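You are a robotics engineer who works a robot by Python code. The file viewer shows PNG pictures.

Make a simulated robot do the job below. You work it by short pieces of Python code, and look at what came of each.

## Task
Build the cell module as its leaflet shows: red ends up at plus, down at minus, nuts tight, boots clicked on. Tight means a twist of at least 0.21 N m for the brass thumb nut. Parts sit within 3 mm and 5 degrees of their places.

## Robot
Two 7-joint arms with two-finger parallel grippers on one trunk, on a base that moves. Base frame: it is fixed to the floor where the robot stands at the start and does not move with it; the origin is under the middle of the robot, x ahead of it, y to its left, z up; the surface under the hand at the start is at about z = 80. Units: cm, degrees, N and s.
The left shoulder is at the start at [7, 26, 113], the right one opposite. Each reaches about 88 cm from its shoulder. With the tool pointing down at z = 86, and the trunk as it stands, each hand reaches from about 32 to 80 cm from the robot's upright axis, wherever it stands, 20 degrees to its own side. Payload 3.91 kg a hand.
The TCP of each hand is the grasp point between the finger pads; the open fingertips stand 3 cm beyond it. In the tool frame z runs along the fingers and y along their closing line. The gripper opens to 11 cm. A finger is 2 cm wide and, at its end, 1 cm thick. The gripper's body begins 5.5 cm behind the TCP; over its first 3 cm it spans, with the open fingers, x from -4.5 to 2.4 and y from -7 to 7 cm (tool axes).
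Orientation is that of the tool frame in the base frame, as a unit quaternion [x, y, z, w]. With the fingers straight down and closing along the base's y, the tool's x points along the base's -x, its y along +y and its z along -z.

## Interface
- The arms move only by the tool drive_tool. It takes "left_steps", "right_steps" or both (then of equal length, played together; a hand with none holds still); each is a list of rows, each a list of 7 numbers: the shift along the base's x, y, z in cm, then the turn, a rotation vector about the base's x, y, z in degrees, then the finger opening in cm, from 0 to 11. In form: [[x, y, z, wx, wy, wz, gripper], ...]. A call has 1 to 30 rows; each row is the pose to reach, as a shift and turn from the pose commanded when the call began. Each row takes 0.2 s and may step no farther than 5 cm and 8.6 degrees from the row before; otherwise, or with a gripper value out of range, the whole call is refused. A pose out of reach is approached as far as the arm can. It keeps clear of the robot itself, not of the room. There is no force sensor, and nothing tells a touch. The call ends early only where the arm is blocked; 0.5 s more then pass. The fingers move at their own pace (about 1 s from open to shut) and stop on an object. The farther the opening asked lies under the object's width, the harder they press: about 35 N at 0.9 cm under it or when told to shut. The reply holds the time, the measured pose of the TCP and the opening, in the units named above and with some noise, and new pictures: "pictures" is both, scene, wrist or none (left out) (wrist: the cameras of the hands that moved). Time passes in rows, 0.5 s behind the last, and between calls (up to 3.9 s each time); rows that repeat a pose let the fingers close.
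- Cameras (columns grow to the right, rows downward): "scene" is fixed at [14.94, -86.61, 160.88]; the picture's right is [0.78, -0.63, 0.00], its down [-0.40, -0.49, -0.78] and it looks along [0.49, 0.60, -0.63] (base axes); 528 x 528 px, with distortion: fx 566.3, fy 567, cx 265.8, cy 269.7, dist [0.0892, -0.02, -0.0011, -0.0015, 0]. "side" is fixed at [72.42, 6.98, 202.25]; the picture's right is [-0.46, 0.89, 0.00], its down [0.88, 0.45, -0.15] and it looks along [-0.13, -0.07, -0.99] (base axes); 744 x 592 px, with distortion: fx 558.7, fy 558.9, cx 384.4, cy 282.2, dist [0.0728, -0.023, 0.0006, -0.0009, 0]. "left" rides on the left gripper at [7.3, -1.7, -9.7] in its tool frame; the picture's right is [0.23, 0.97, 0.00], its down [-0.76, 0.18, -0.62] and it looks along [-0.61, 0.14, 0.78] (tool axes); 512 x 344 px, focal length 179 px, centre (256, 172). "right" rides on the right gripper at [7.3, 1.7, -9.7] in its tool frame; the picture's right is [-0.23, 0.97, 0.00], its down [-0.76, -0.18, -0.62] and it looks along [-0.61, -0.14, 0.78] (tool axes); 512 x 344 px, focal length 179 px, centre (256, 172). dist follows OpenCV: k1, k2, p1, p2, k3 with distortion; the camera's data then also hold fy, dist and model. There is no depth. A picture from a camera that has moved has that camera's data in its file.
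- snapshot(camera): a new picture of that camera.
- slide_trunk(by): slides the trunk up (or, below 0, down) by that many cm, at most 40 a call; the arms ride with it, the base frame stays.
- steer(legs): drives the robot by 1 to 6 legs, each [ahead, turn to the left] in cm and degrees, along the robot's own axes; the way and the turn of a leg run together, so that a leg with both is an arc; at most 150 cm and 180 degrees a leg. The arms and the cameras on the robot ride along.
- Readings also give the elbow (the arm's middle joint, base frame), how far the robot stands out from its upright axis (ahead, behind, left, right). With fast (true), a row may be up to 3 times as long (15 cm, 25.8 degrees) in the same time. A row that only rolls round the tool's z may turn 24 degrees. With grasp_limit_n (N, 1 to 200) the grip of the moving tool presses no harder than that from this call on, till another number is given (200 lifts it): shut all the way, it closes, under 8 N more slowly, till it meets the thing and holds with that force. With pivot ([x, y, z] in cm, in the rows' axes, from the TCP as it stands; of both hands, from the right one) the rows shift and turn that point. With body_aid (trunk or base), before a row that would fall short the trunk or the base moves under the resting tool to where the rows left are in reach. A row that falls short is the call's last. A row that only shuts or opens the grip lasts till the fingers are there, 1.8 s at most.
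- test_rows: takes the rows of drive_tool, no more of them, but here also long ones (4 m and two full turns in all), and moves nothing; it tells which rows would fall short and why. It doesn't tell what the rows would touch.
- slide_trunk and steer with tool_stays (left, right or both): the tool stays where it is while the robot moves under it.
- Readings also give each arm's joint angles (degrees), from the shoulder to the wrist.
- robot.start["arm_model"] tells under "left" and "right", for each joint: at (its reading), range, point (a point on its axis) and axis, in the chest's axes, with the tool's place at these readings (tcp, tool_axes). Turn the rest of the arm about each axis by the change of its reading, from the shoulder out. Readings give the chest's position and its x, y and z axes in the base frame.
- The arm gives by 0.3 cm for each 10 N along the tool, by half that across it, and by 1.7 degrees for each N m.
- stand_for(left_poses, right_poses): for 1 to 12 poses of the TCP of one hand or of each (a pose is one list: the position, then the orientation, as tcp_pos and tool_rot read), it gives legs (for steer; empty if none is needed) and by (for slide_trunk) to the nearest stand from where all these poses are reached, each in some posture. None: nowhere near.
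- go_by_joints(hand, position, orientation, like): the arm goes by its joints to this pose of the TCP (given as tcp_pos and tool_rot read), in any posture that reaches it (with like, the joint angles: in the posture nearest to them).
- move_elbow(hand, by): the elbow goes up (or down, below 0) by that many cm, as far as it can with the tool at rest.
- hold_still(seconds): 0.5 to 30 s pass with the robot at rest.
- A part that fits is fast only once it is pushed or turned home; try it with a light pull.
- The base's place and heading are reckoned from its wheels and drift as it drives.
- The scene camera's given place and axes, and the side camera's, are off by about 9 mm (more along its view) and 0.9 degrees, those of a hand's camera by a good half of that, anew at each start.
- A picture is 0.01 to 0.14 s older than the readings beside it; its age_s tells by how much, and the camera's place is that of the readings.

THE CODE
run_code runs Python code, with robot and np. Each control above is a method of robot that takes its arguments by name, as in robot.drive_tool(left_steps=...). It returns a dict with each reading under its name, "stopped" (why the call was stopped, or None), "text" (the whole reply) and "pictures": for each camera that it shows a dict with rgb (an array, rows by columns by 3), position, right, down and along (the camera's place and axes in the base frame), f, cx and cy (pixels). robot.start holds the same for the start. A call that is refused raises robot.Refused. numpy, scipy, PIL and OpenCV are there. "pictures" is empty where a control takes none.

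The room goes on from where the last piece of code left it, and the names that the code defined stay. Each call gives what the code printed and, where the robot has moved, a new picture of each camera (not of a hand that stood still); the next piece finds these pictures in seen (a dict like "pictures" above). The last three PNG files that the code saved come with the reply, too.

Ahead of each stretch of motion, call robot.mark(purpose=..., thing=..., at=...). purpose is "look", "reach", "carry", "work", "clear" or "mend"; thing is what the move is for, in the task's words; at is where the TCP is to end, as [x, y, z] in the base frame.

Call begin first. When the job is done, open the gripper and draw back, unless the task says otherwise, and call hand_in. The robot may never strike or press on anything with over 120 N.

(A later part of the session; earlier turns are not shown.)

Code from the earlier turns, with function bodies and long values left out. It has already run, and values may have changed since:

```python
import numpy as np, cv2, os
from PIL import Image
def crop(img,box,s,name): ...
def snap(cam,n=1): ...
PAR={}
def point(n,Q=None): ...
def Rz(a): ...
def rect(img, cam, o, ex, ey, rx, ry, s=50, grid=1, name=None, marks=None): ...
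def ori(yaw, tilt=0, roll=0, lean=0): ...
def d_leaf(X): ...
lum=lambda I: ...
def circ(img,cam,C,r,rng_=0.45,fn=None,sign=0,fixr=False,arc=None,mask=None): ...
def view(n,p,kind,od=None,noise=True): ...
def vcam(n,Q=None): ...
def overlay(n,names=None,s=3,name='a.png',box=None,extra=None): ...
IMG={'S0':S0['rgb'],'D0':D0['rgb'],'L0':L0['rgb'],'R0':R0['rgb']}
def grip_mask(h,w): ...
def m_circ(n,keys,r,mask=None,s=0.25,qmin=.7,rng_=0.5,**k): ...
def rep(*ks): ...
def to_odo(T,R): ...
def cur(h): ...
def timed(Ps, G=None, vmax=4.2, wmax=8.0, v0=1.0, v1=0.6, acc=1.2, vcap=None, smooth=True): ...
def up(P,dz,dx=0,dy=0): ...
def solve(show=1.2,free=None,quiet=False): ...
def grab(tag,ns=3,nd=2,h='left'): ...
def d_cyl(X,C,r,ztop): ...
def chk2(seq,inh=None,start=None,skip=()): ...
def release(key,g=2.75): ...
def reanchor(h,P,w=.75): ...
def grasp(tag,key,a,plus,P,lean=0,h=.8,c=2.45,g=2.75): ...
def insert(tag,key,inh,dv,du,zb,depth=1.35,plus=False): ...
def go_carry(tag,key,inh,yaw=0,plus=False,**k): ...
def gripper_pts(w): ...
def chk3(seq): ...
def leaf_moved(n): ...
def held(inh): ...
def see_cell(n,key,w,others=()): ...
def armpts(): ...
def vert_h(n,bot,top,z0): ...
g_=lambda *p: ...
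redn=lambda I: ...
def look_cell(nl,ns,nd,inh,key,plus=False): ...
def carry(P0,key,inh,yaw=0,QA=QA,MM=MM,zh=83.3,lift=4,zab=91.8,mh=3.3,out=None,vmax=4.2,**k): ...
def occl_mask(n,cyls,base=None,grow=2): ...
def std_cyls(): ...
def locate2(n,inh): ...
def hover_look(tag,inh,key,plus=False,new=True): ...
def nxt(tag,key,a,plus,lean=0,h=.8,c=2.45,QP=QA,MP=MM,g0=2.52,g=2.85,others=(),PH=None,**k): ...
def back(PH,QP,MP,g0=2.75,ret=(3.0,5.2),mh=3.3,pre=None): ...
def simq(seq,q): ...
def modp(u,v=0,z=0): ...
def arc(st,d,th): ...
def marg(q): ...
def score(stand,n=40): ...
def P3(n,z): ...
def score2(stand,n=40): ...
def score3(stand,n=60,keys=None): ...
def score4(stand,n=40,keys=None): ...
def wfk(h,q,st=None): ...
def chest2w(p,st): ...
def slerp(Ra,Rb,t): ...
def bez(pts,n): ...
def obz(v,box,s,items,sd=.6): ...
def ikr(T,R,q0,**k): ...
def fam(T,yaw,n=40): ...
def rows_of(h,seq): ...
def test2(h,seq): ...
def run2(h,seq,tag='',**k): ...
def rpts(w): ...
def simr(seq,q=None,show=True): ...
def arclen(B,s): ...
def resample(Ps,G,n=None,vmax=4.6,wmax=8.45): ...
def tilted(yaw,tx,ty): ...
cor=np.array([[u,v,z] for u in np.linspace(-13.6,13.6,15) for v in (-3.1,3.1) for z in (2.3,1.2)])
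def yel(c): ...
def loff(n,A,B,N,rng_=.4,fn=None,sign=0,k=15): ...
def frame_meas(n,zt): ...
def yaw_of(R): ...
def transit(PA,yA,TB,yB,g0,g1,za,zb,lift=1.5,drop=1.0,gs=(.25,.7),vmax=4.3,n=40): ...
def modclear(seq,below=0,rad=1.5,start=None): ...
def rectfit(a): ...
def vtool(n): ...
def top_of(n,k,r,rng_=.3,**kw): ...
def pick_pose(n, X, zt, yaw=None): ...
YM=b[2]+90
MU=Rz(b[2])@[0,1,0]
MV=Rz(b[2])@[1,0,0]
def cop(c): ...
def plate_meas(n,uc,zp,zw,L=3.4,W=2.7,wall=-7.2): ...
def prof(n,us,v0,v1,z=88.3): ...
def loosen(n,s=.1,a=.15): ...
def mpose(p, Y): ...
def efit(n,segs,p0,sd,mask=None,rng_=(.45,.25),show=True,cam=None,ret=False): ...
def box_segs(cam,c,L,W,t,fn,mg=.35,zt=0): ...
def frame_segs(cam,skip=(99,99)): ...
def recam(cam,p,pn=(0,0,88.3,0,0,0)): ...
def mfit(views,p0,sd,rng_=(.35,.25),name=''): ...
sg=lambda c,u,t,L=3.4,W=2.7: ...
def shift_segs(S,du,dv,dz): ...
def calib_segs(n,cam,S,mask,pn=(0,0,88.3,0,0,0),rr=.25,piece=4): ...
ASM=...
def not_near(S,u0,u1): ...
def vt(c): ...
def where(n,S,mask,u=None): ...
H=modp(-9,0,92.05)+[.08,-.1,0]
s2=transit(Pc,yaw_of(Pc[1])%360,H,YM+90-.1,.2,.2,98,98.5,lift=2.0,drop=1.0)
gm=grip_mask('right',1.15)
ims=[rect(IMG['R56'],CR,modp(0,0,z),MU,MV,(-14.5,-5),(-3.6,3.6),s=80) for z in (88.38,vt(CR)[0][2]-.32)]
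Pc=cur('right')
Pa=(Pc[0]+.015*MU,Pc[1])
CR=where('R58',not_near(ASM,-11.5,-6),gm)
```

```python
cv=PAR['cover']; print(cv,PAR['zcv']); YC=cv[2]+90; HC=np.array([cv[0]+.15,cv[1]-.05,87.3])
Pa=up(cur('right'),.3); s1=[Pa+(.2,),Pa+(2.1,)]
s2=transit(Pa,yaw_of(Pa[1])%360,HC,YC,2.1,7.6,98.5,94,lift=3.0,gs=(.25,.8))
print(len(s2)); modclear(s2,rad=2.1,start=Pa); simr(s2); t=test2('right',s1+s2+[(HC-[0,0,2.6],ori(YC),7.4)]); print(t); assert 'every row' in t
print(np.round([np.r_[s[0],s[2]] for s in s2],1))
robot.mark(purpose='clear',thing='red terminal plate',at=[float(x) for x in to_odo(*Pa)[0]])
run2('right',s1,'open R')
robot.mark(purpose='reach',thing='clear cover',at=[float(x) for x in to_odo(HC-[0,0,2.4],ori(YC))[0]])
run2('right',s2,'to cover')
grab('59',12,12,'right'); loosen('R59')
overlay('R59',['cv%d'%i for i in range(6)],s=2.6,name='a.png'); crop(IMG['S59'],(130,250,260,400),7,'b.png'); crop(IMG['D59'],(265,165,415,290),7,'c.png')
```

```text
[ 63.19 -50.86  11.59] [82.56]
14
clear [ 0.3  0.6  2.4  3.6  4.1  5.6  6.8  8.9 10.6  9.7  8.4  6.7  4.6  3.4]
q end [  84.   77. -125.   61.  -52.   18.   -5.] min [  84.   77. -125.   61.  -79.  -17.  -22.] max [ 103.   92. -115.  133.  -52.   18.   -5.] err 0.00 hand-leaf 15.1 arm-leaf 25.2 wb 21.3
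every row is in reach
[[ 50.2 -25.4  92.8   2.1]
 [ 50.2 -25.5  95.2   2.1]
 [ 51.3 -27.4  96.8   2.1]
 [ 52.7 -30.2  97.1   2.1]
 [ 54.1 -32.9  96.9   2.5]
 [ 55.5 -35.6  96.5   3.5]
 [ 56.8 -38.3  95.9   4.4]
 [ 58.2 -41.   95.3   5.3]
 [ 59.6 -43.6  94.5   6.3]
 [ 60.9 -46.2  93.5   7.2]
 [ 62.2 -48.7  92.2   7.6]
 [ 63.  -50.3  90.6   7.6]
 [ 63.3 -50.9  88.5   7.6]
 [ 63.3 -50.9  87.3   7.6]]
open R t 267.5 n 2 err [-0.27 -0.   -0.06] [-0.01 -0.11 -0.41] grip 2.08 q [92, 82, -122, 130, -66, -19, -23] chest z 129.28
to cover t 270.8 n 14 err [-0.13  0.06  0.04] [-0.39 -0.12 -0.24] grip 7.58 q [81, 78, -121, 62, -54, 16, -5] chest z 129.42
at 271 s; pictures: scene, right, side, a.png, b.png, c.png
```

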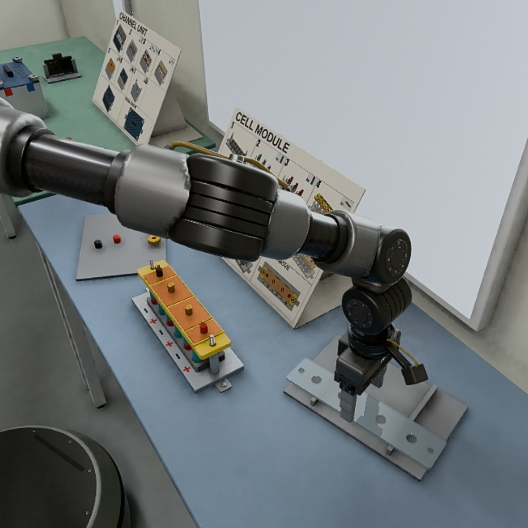

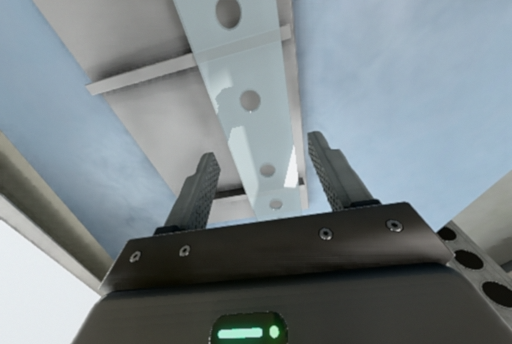

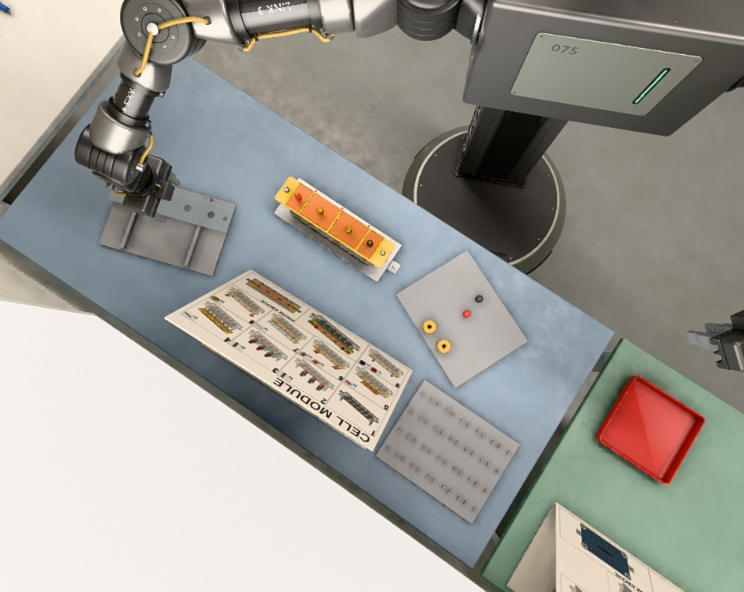

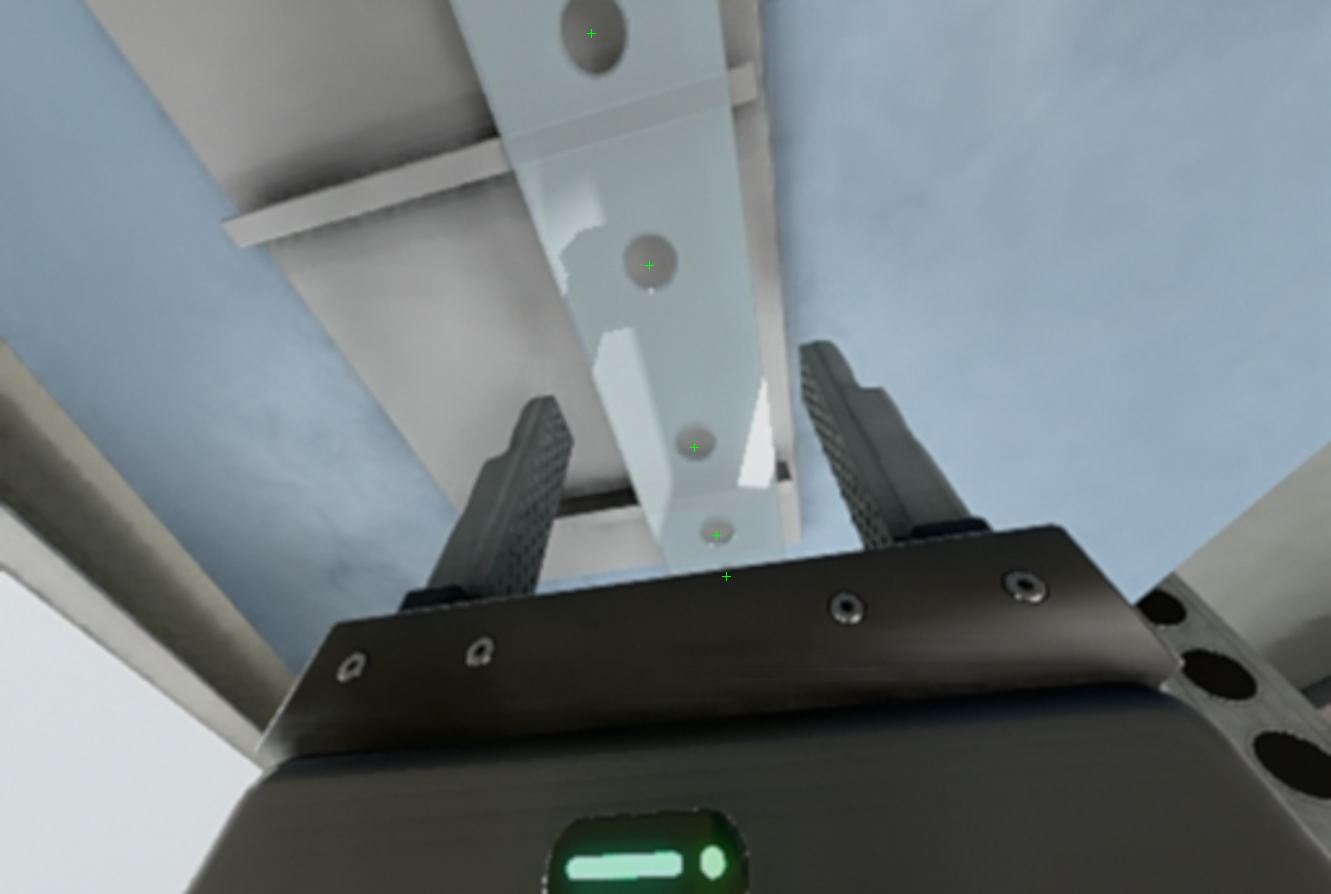

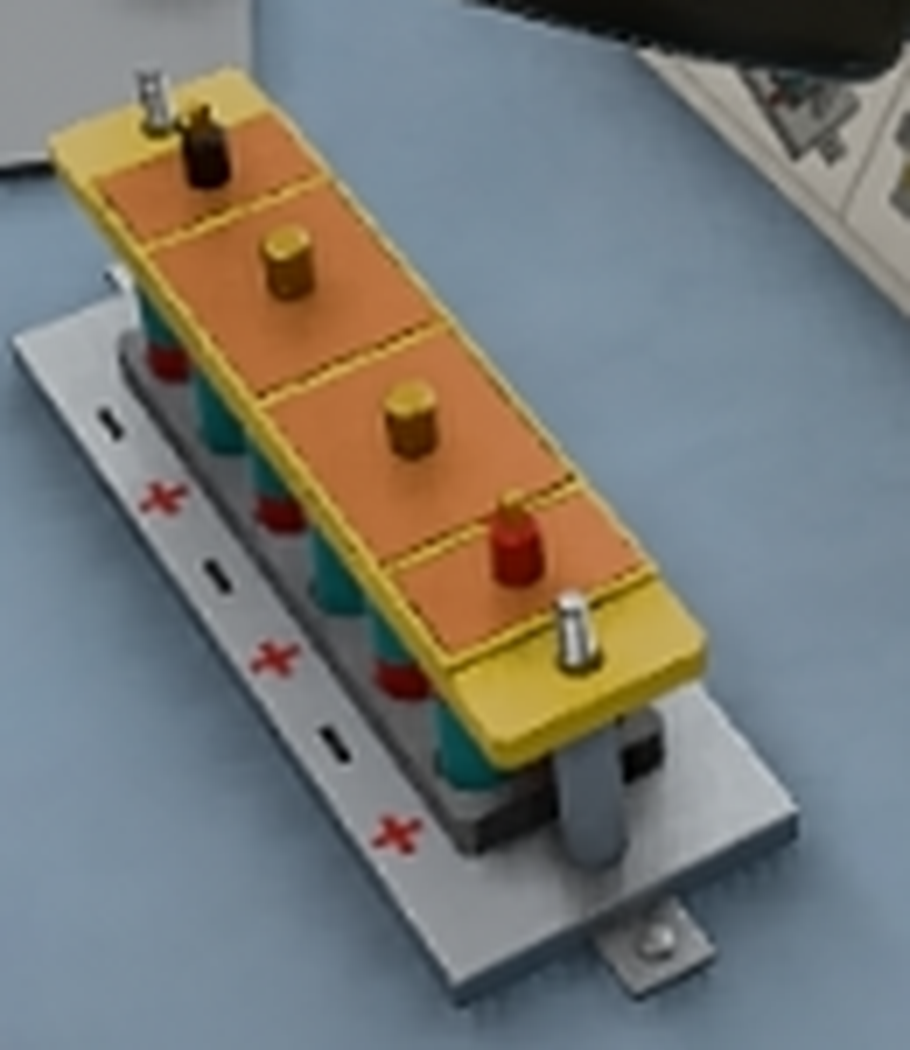

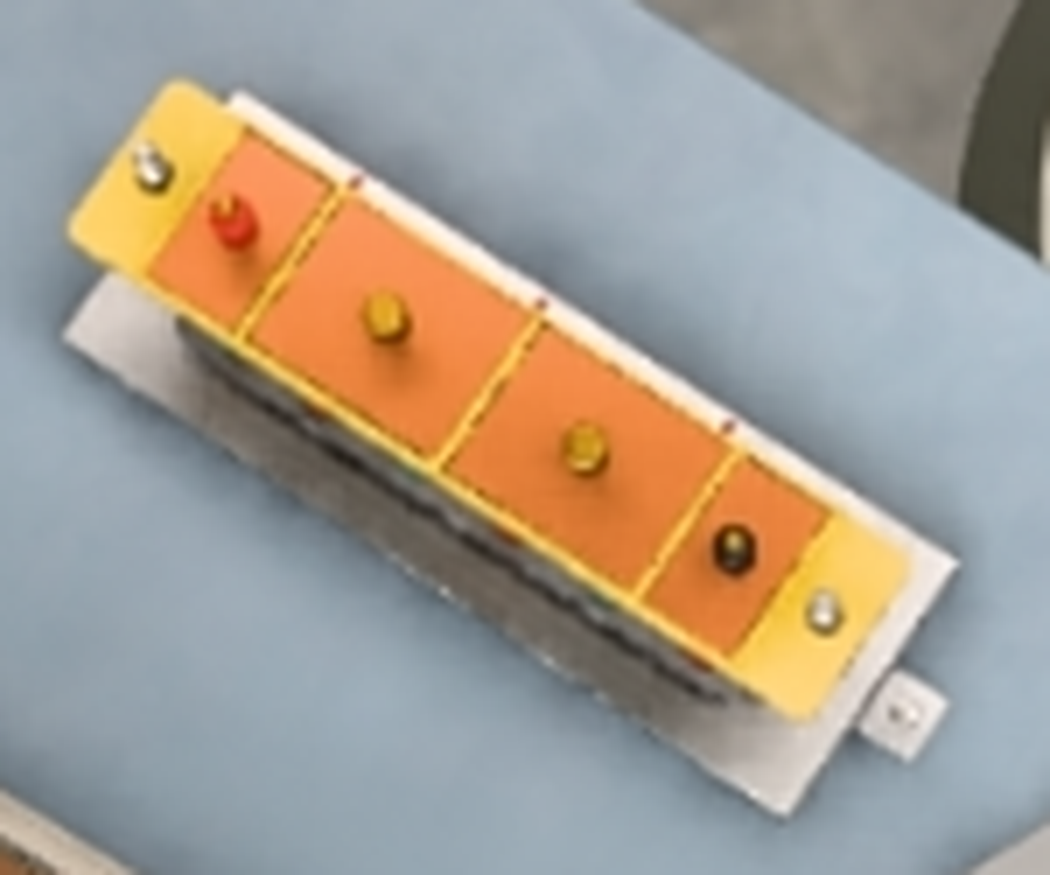

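```python
gm=grip_mask('right',7.6)
print(m_circ('R59',['cv1','cv2','cv3','cv4'],.8,mask=gm,rng_=.35,qmin=.6)); solve(quiet=True); rep('cover','zcv','v_R59','od2'); print(vtool('R59')[0],cur('right')[0])
cv=PAR['cover']; CU=Rz(cv[2])@[0,1,0]; CV=Rz(cv[2])@[1,0,0]; CC=np.array([cv[0],cv[1],PAR['zcv'][0]])
def blu(c): return c[...,2]-c[...,0]
for n in ('R59','R34','D33','D47'):
    print(n,'near',[loff(n,CC+a*CU-2.95*CV,CC+c*CU-2.95*CV,CV,.35,blu,1) for a,c in ((-6,-1),(-1,5))],'far',[loff(n,CC+a*CU+2.95*CV,CC+c*CU+2.95*CV,CV,.35,blu,-1) for a,c in ((-6,-1),(-1,5))])
mk2=[(u,0,.8) for u in (-9,-3.6,3.6,9)]+[(-12.2,0,.5),(12.2,0,.5)]
a1=rect(IMG['R59'],vcam('R59'),CC,CU,CV,(-12,12),(-4.5,4.5),s=55,marks=mk2)
a2=rect(IMG['S47'],vcam('S47'),CC,CU,CV,(-14,10),(-5.5,3.5),s=55,marks=mk2)
Image.fromarray(np.vstack([a1,a2])).save('a.png')
```

```text
[('cv1', np.float64(0.77)), ('cv2', np.float64(0.81)), ('cv3', np.float64(0.81)), ('cv4', np.float64(0.81))]
cover [ 63.19 -50.88  11.59] [0.06 0.05 0.1 ]
zcv [82.52] [0.06]
v_R59 [-0.01  0.08 -0.08  0.05  0.02 -0.03] [0.07 0.06 0.05 0.13 0.13 0.12]
od2 [0.11 0.57 0.15] [0.04 0.04 0.06]
[ 63.16 -50.77  87.4 ] [ 63.35 -50.91  87.3 ]
R59 near [(0.006, 0.01), (0.034, 0.12)] far [(0.031, 0.02), (0.036, 0.02)]
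R34 near [(0.259, 0.16), (0.261, 0.2)] far [(0.071, 0.01), (0.061, 0.02)]
D33 near [(0.012, 0.04), (-0.001, 0.03)] far [(0.026, 0.02), (0.004, 0.02)]
D47 near [(0.018, 0.03), (0.012, 0.03)] far [(0.006, 0.04), (-0.009, 0.05)]
at 271 s; pictures: a.png
```

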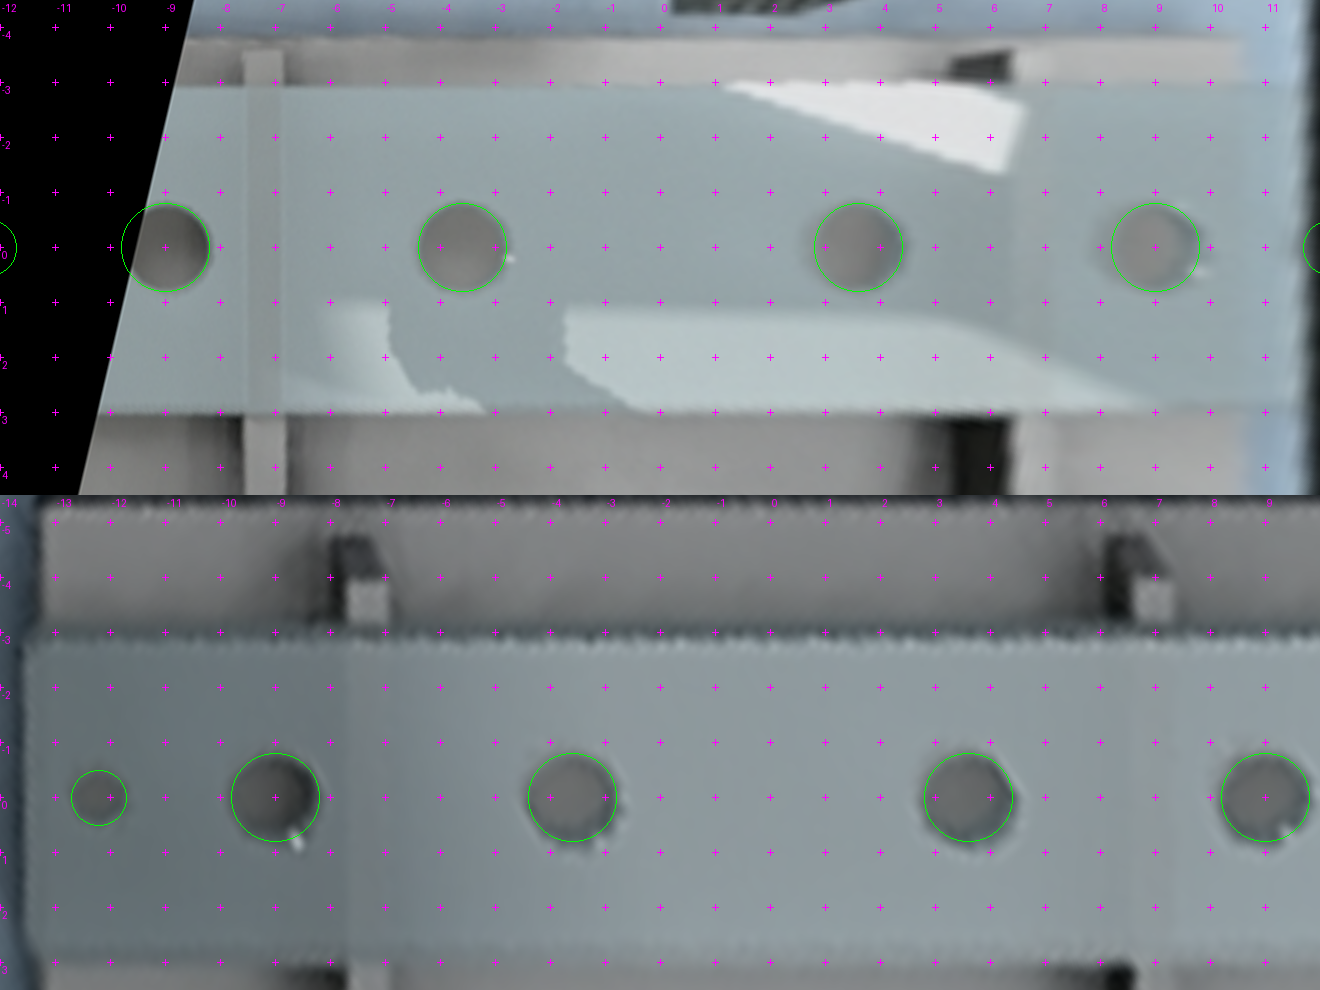

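```python
PG=pick_pose('R59',CC+.015*CV,81.93,cv[2]+90)
run2('right',[up(PG,1.3)+(7.3,),up(PG,.4)+(7.0,),PG+(7.0,),PG+(4.9,)],'grip cover')
grab('60',6,3,'right'); Tv,Rv=vtool('R60'); print(Tv)
a1=rect(IMG['R60'],vcam('R60'),CC,CU,CV,(-12,12),(-4.5,4.5),s=55,marks=mk2,name='a.png'); crop(IMG['S60'],(300,370,420,450),9,'b.png')
for k in ('cv1','cv2','cv3'):
    o=circ(IMG['R60'],vcam('R60'),point(k),.8,rng_=.35); print(k,np.round((o[0]-point(k))@np.c_[CU,CV],2),np.round(o[1:],2))
```

```text
correction [ 0.05 -0.09 -2.55]
grip cover t 272.3 n 4 err [-0.11 -0.04  0.06] [-0.23 -0.1  -0.23] grip 5.84 q [75, 76, -121, 58, -48, 18, -4] chest z 129.42
[ 63.25 -51.06  84.92]
cv1 [-0.15 -0.01] [0.78 0.54]
cv2 [-0.14  0.01] [0.8  0.88]
cv3 [-0.07  0.05] [0.82 0.83]
at 272 s; pictures: scene, right, side, a.png, b.png
```

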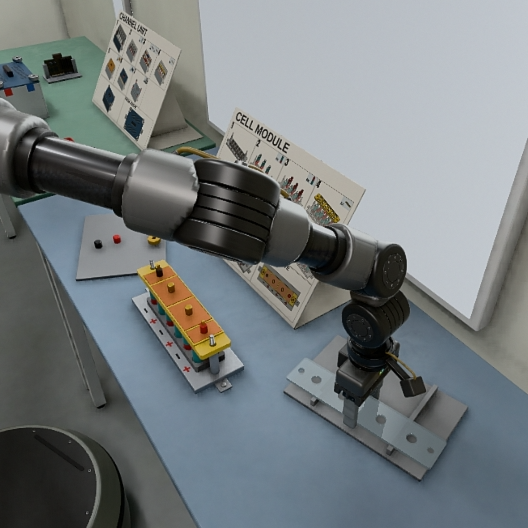

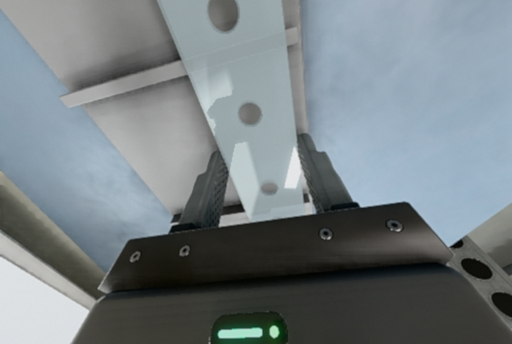

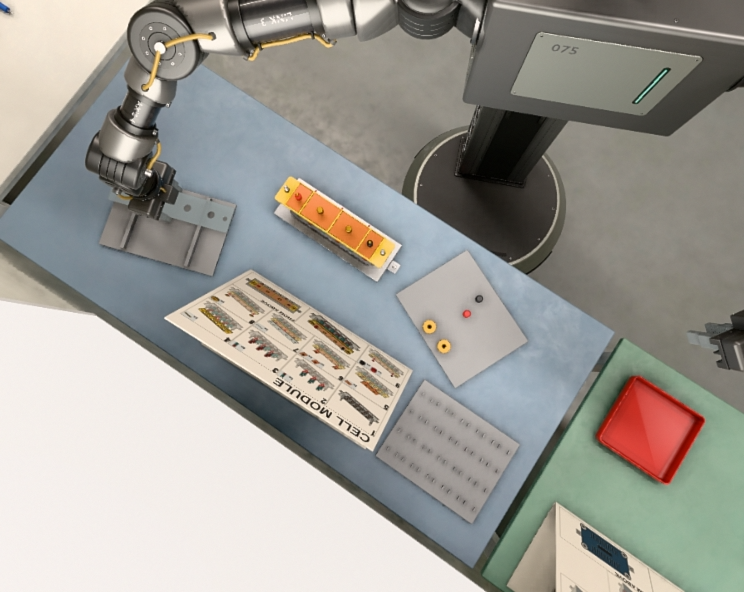

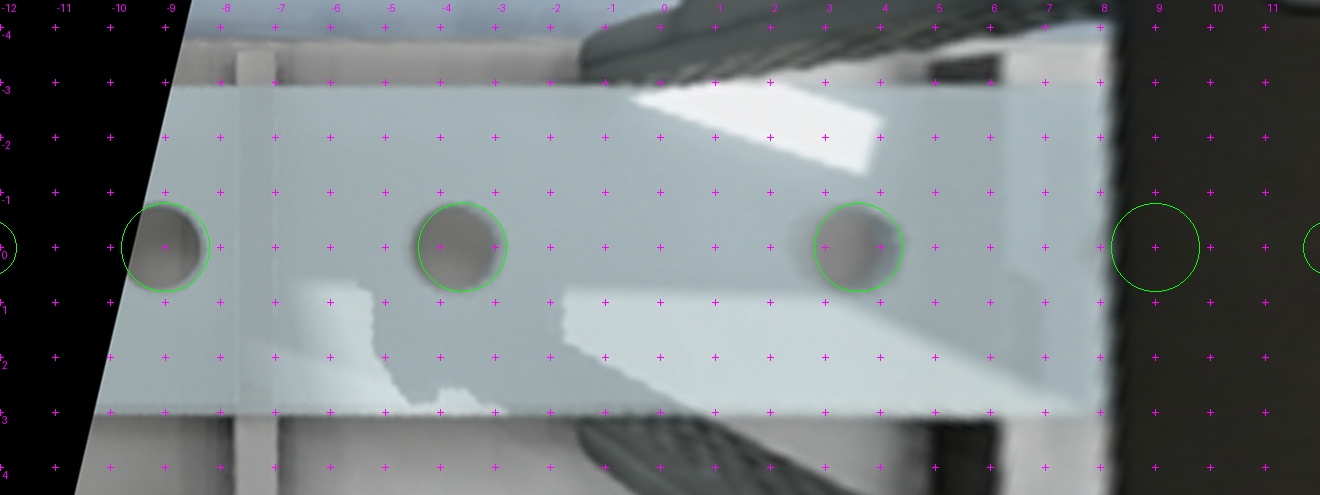

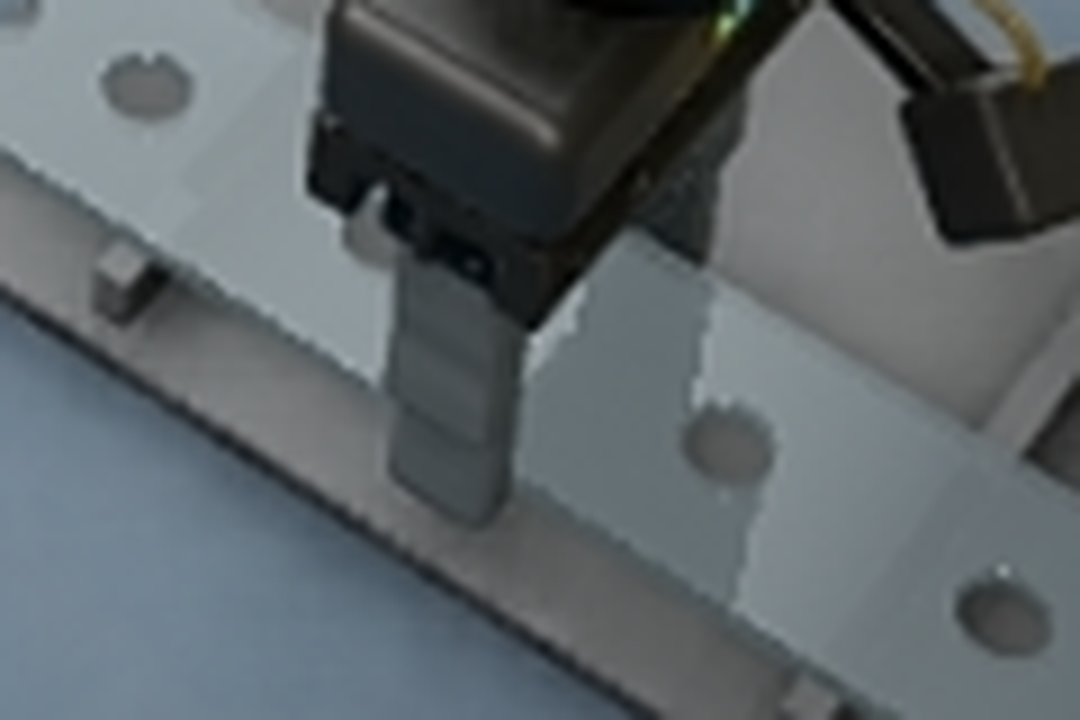

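```python
Pc=cur('right'); H=modp(0,0,93.45)+[.17,-.06,0]; y0=yaw_of(Pc[1])
B=bez([Pc[0]+[0,0,2],Pc[0]+[0,0,13],[55,-42,97.5],H+[0,-3,4.5],H+[0,0,1.8]],40)
Ps=[Pc]+[(B[i],ori(y0+(YM-.15-y0)*np.clip((i/39-.12)/.65,0,1))) for i in range(40)]+[(H,ori(YM-.15))]
seq=timed(Ps,[4.9]*len(Ps),v0=.8,v1=.5,vmax=3.8,acc=1.0)
for T,R,g in seq:
    C=T+(cor+[0,0,.45])@R.T; print(np.round(T,1),'leaf %.1f'%d_leaf(C).min(),'bottom %.1f'%C[:,2].min())
simr(seq); t=test2('right',seq+[(modp(0,0,90.8),ori(YM),5.0)]); print(t); assert 'every row' in t
robot.mark(purpose='carry',thing='clear cover',at=[float(x) for x in to_odo(modp(0,0,91.1),ori(YM))[0]])
run2('right',seq,'carry cover')
grab('61',8,8,'right'); Tv,Rv=vtool('R61'); print(Tv); zt=Tv[2]-2.4
a1=rect(IMG['S61'],vcam('S61'),modp(0,0,zt),MU,MV,(-15,5),(-4,4),s=60,marks=mk2)
a2=rect(IMG['D61'],vcam('D61'),modp(0,0,zt),MU,MV,(-5,15),(-4,4),s=60,marks=mk2)
a3=rect(IMG['R61'],vcam('R61'),modp(0,0,zt),MU,MV,(-12,8),(-4,4),s=60,marks=mk2)
Image.fromarray(np.vstack([a1,a2,a3])).save('c.png')
```

```text
[ 63.4 -51.   86. ] leaf 9.5 bottom 83.3
[ 63.3 -50.9  88.3] leaf 10.1 bottom 85.5
[ 62.7 -50.1  91.3] leaf 10.8 bottom 88.6
[ 61.2 -47.9  93.9] leaf 11.3 bottom 91.2
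[ 59.6 -44.9  95.5] leaf 12.0 bottom 92.7
[ 58.1 -41.6  96.3] leaf 13.1 bottom 93.6
[ 56.6 -38.2  96.8] leaf 14.1 bottom 94.1
[ 55.4 -34.6  97.1] leaf 15.1 bottom 94.3
[ 54.2 -31.1  97.1] leaf 16.1 bottom 94.4
[ 53.2 -27.5  97.1] leaf 17.0 bottom 94.3
[ 52.4 -23.8  96.9] leaf 17.5 bottom 94.1
[ 51.6 -20.2  96.5] leaf 18.1 bottom 93.7
[ 51.2 -17.4  95.8] leaf 18.3 bottom 93.0
[ 51.2 -16.4  94.4] leaf 17.8 bottom 91.7
[ 51.2 -16.4  93.4] leaf 17.3 bottom 90.7
q end [  90.   65. -116.  135.  -71.  -18.   90.] min [  78.   65. -121.   59.  -79.  -18.   -7.] max [  99.   92. -112.  137.  -51.   18.   91.] err 0.00 hand-leaf 15.3 arm-leaf 25.3 wb 21.3
every row is in reach
carry cover t 275.8 n 15 err [-0.24 -0.12 -0.04] [-0.09 -0.08 -0.19] grip 5.84 q [91, 65, -117, 136, -71, -18, 91] chest z 129.16
[ 50.91 -16.37  93.62]
at 276 s; pictures: scene, right, side, c.png
```

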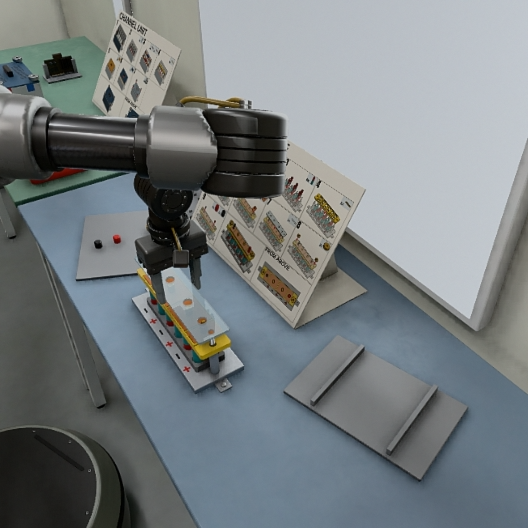

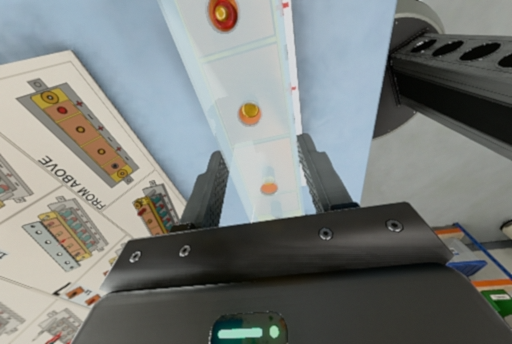

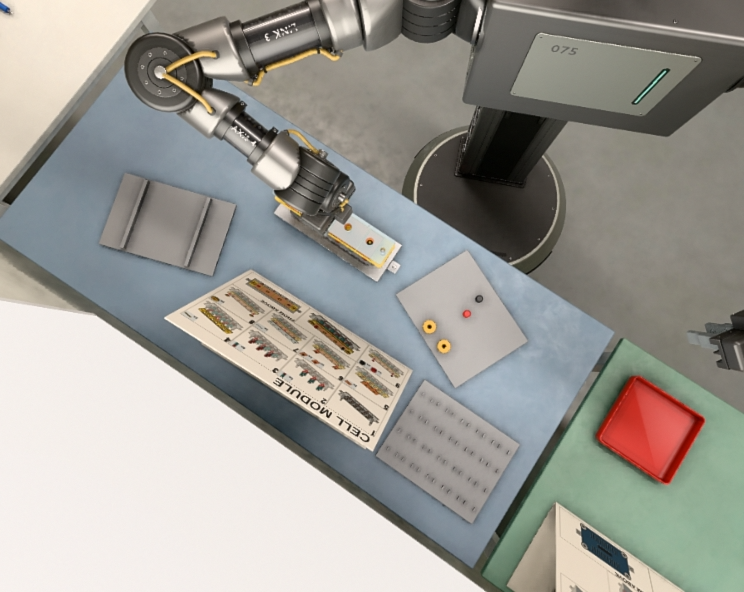

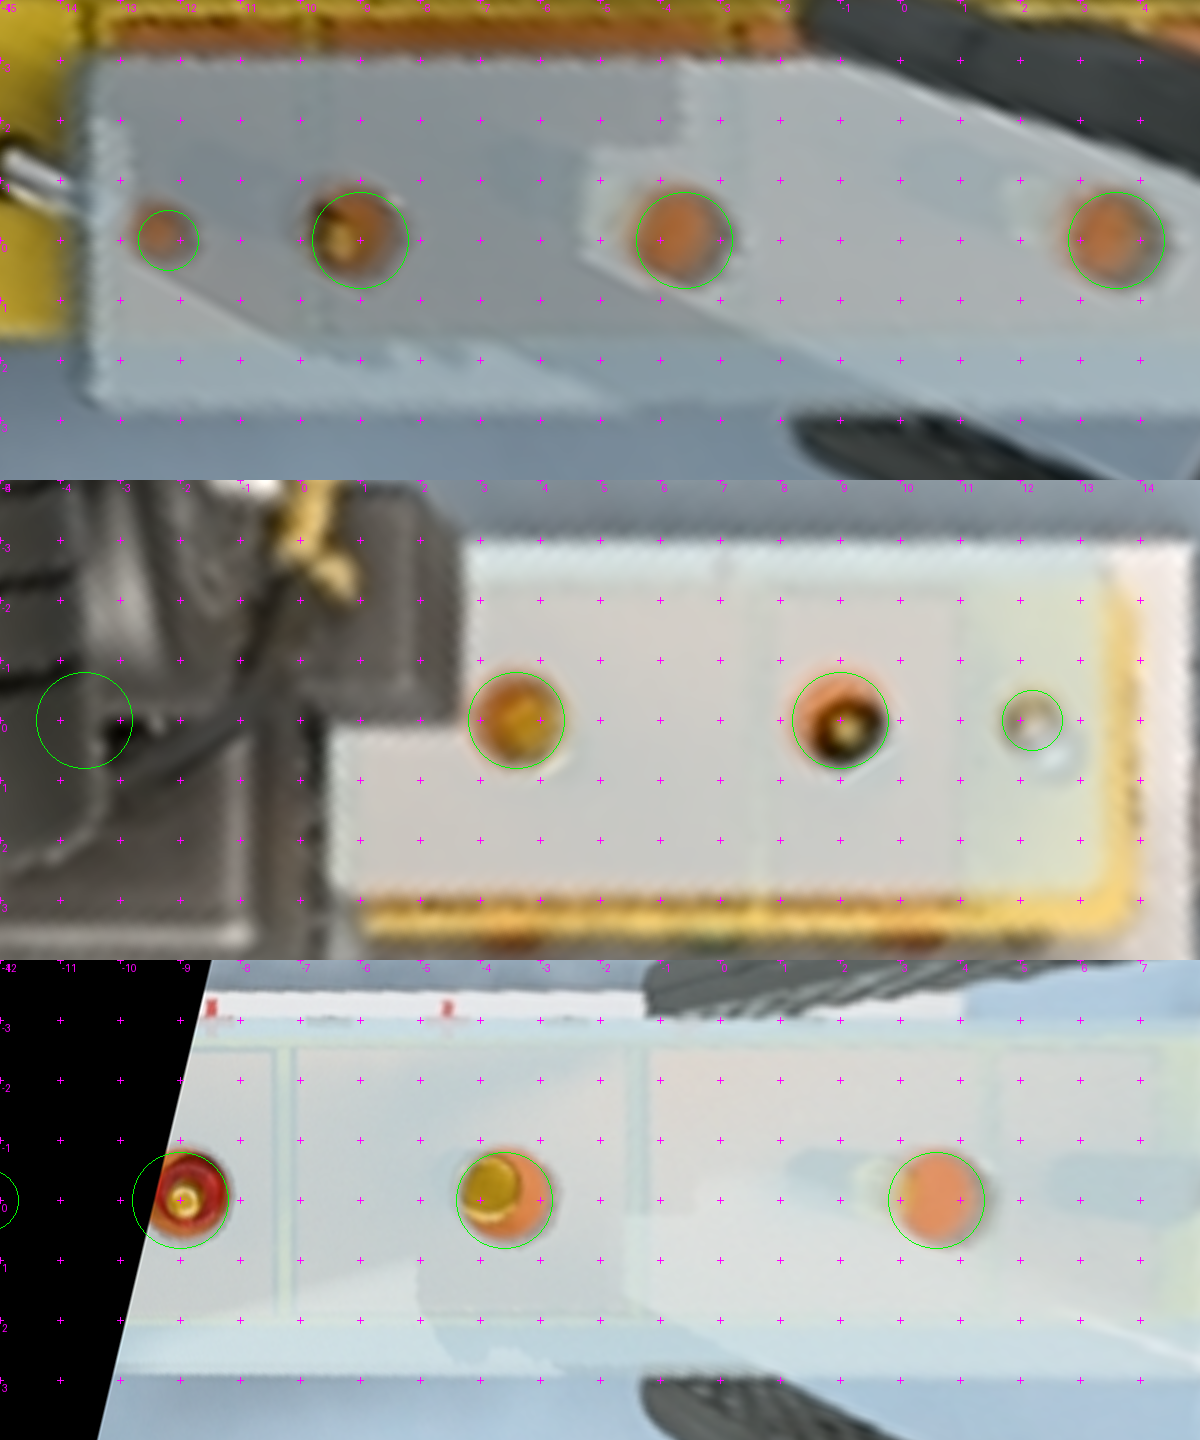

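```python
n='R61'
print('base near',[loff(n,modp(a,-4.93,81.11),modp(c,-4.93,81.11),MV,.6,lum) for a,c in ((-9,-5),(-5,0))])
def orange(c): return c[...,0]-c[...,2]
for n,us in (('R61',(-3.6,3.6)),('D61',(3.6,9)),('S61',(-12.2,-9,-3.6,3.6))):
    for u in us:
        o=circ(IMG[n],vcam(n),modp(u,0,zt),.8 if abs(u)<12 else .5,rng_=.35,fn=orange,sign=-1); print(n,u,np.round((o[0]-modp(u,0,zt))@np.c_[MU,MV],2),np.round(o[1:],2))
n='R61'
print('cover far edge',[loff(n,modp(a,2.96,zt),modp(c,2.96,zt),MV,.3,lum,-1) for a,c in ((-9,-6),(-5,-2),(3,6))],'near',[loff(n,modp(a,-2.96,zt),modp(c,-2.96,zt),MV,.3,blu,1) for a,c in ((-8,-5),(-5,-2))])
o=circ(IMG[n],vcam(n),modp(-9,0,90.9),.28,rng_=.2); print('stud',np.round((o[0]-modp(-9,0,0))@np.c_[MU,MV],2),np.round(o[1:],2))
o=circ(IMG[n],vcam(n),modp(-3.6,0,89.9),.58,rng_=.2,fn=cop,sign=1); print('knob',np.round((o[0]-modp(-3.6,0,0))@np.c_[MU,MV],2),np.round(o[1:],2))
for n in ('D59','S59'):
    for u,z,r in ((-3.6,89.9,.58),(3.6,89.9,.58),(-12.2,90.3,.35),(12.2,90.3,.35)):
        o=circ(IMG[n],vcam(n),modp(u,0,z),r,rng_=.25); print(n,u,np.round((o[0]-modp(u,0,0))@np.c_[MU,MV],2),np.round(o[1:],2))
a1=rect(IMG['R61'],vcam('R61'),modp(0,0,88.35),MU,MV,(-10,9),(-4,4),s=70); a1=np.clip((a1.astype(float)-170)*4,0,255).astype(np.uint8); Image.fromarray(a1).save('a.png')
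```

```text
base near [(-0.07, 0.06), (-0.079, 0.02)]
R61 -3.6 [ 0.02 -0.09] [0.72 0.9 ]
R61 3.6 [-0.01 -0.07] [0.68 0.9 ]
D61 3.6 [ 0.   -0.03] [0.66 1.  ]
D61 9 [-0.13 -0.13] [0.65 0.9 ]
S61 -12.2 [-0.2  -0.16] [0.37 1.  ]
S61 -9 [-0.14 -0.15] [0.63 1.  ]
S61 -3.6 [-0.19 -0.12] [0.66 1.  ]
S61 3.6 [-0.19 -0.09] [0.63 1.  ]
cover far edge [(-0.047, 0.01), (-0.036, 0.07), (-0.007, 0.01)] near [(-0.08, 0.01), (-0.08, 0.04)]
stud [0.03 0.08] [0.26 0.71]
knob [ 0.17 -0.03] [0.61 0.48]
D59 -3.6 [ 0.03 -0.12] [0.59 0.56]
D59 3.6 [-0.01 -0.01] [0.71 0.85]
D59 -12.2 [ 0.24 -0.16] [0.02 0.83]
D59 12.2 [0.07 0.21] [0.39 0.85]
S59 -3.6 [0.06 0.03] [0.61 0.98]
S59 3.6 [0.11 0.06] [0.58 0.92]
S59 -12.2 [-0.11 -0.11] [0.27 0.85]
S59 12.2 [-0.34 -0.02] [0.24 0.69]
at 276 s; pictures: a.png
```

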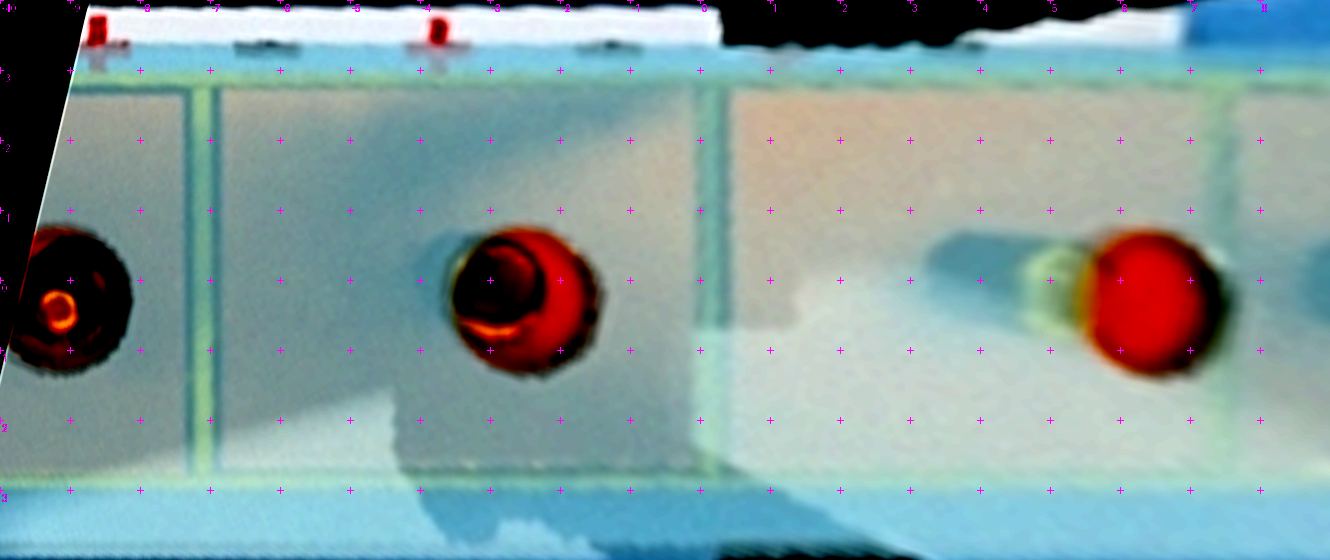

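```python
Pc=cur('right'); Pa=(Pc[0]+.055*MV+.06*MU,Pc[1])
run2('right',[up(Pa,dz)+(4.9,) for dz in (-.15,-.45,-.8,-1.15)],'cover onto posts')
grab('62',6,6,'right'); Tv,Rv=vtool('R62'); print(Tv); zt=Tv[2]-2.45
a1=rect(IMG['S62'],vcam('S62'),modp(0,0,zt),MU,MV,(-15,5),(-4,4),s=60,marks=mk2)
a2=rect(IMG['D62'],vcam('D62'),modp(0,0,zt),MU,MV,(-5,15),(-4,4),s=60,marks=mk2)
a3=rect(IMG['R62'],vcam('R62'),modp(0,0,zt),MU,MV,(-12,8),(-4,4),s=60,marks=mk2)
Image.fromarray(np.vstack([a1,a2,a3])).save('c.png')
```

```text
cover onto posts t 277.0 n 4 err [-0.14  0.17 -0.01] [-0.08  0.09 -0.19] grip 5.84 q [89, 65, -117, 134, -69, -20, 89] chest z 129.16
[ 51.08 -16.42  92.51]
at 277 s; pictures: scene, right, side, c.png
```

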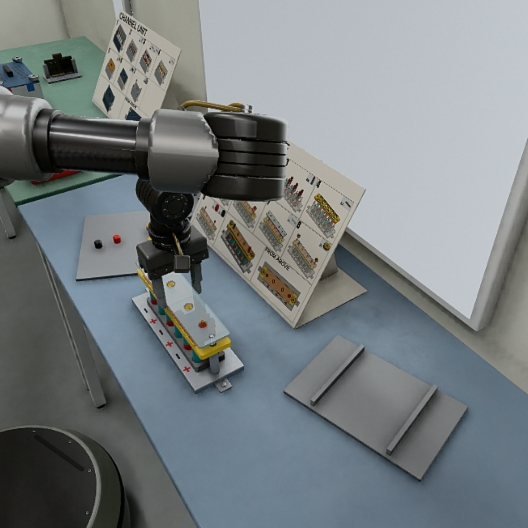

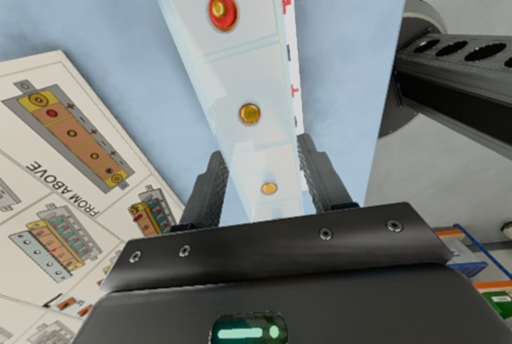

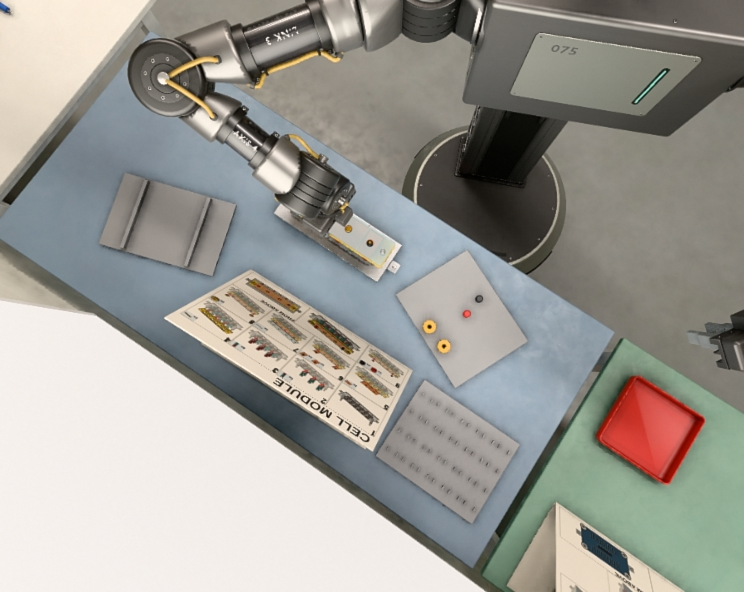

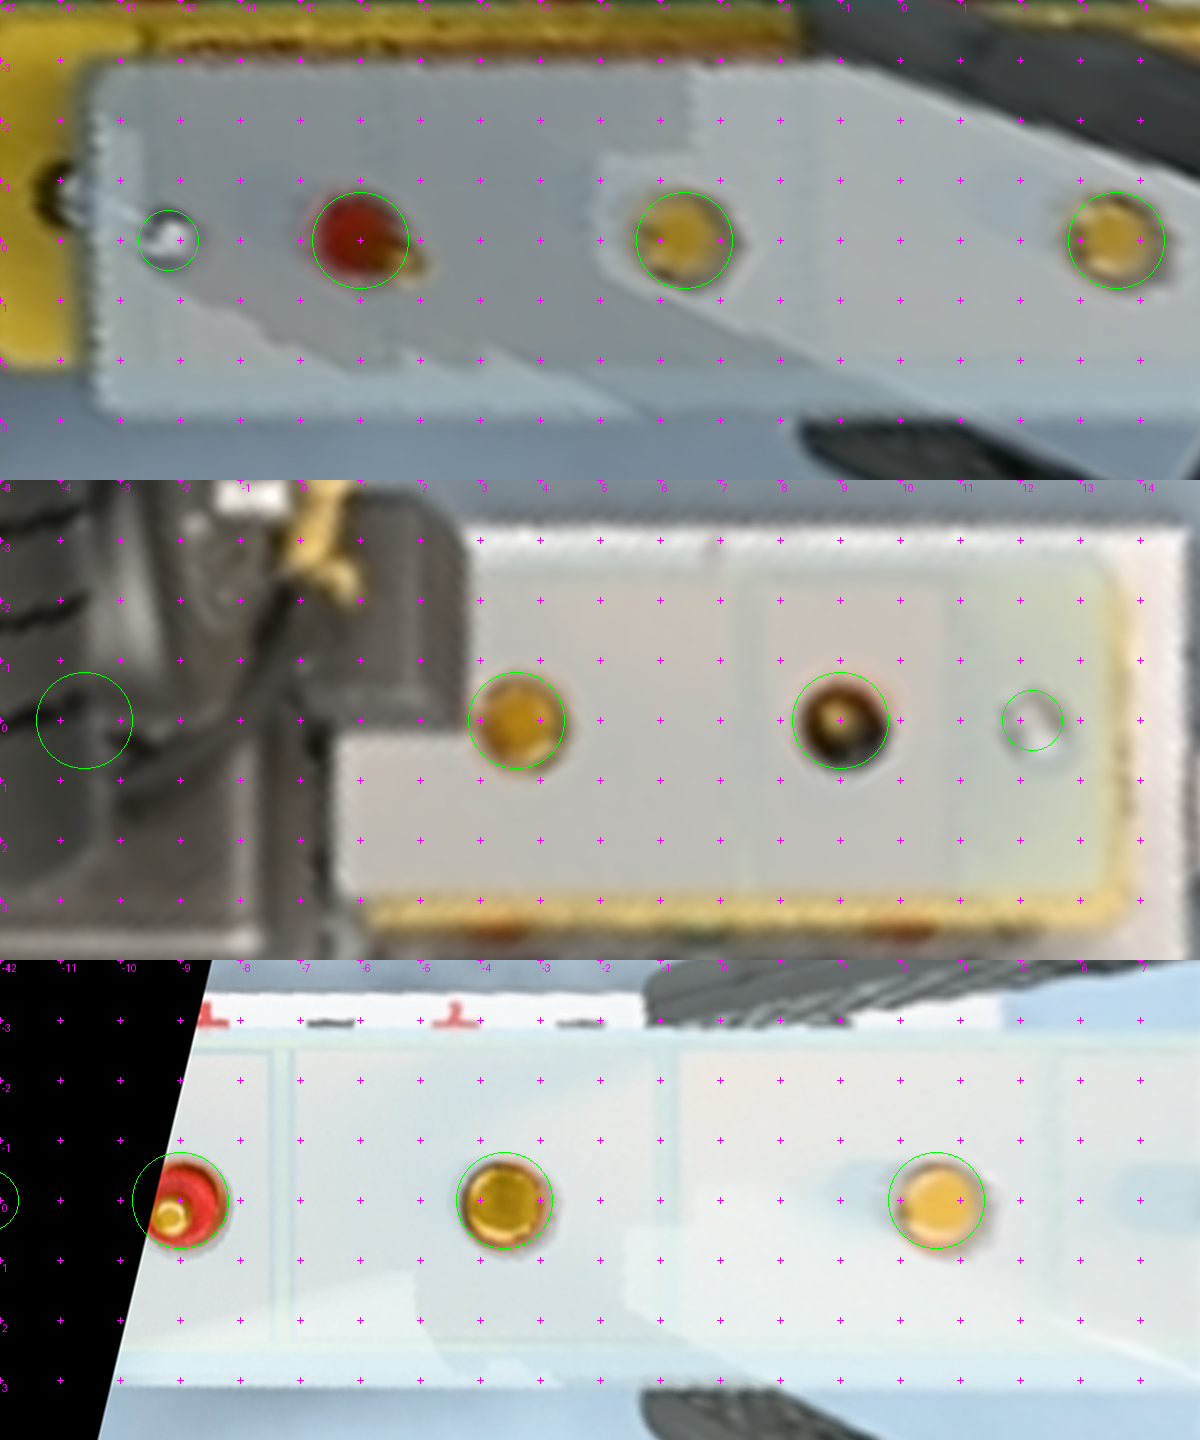

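```python
Pc=cur('right'); Pa=(Pc[0]-.02*MV-.02*MU,Pc[1])
run2('right',[up(Pa,dz)+(4.9,) for dz in (-.3,-.65,-.95,-1.2,-1.45)],'seat cover')
grab('63',6,6,'right'); Tv,Rv=vtool('R63'); print(Tv); zt=88.68
a1=rect(IMG['S63'],vcam('S63'),modp(0,0,zt),MU,MV,(-15,5),(-4,4),s=60,marks=mk2)
a2=rect(IMG['D63'],vcam('D63'),modp(0,0,zt),MU,MV,(-5,15),(-4,4),s=60,marks=mk2)
a3=rect(IMG['R63'],vcam('R63'),modp(0,0,zt),MU,MV,(-12,8),(-4,4),s=60,marks=mk2)
Image.fromarray(np.vstack([a1,a2,a3])).save('c.png'); crop(IMG['S63'],(135,265,245,375),9,'b.png')
```

```text
seat cover t 278.1 n 5 err [-0.27  0.18  0.57] [-0.08  0.09 -0.03] grip 5.84 q [87, 64, -117, 133, -68, -21, 88] chest z 129.22
[ 51.02 -16.28  91.4 ]
at 278 s; pictures: scene, right, side, c.png, b.png
```

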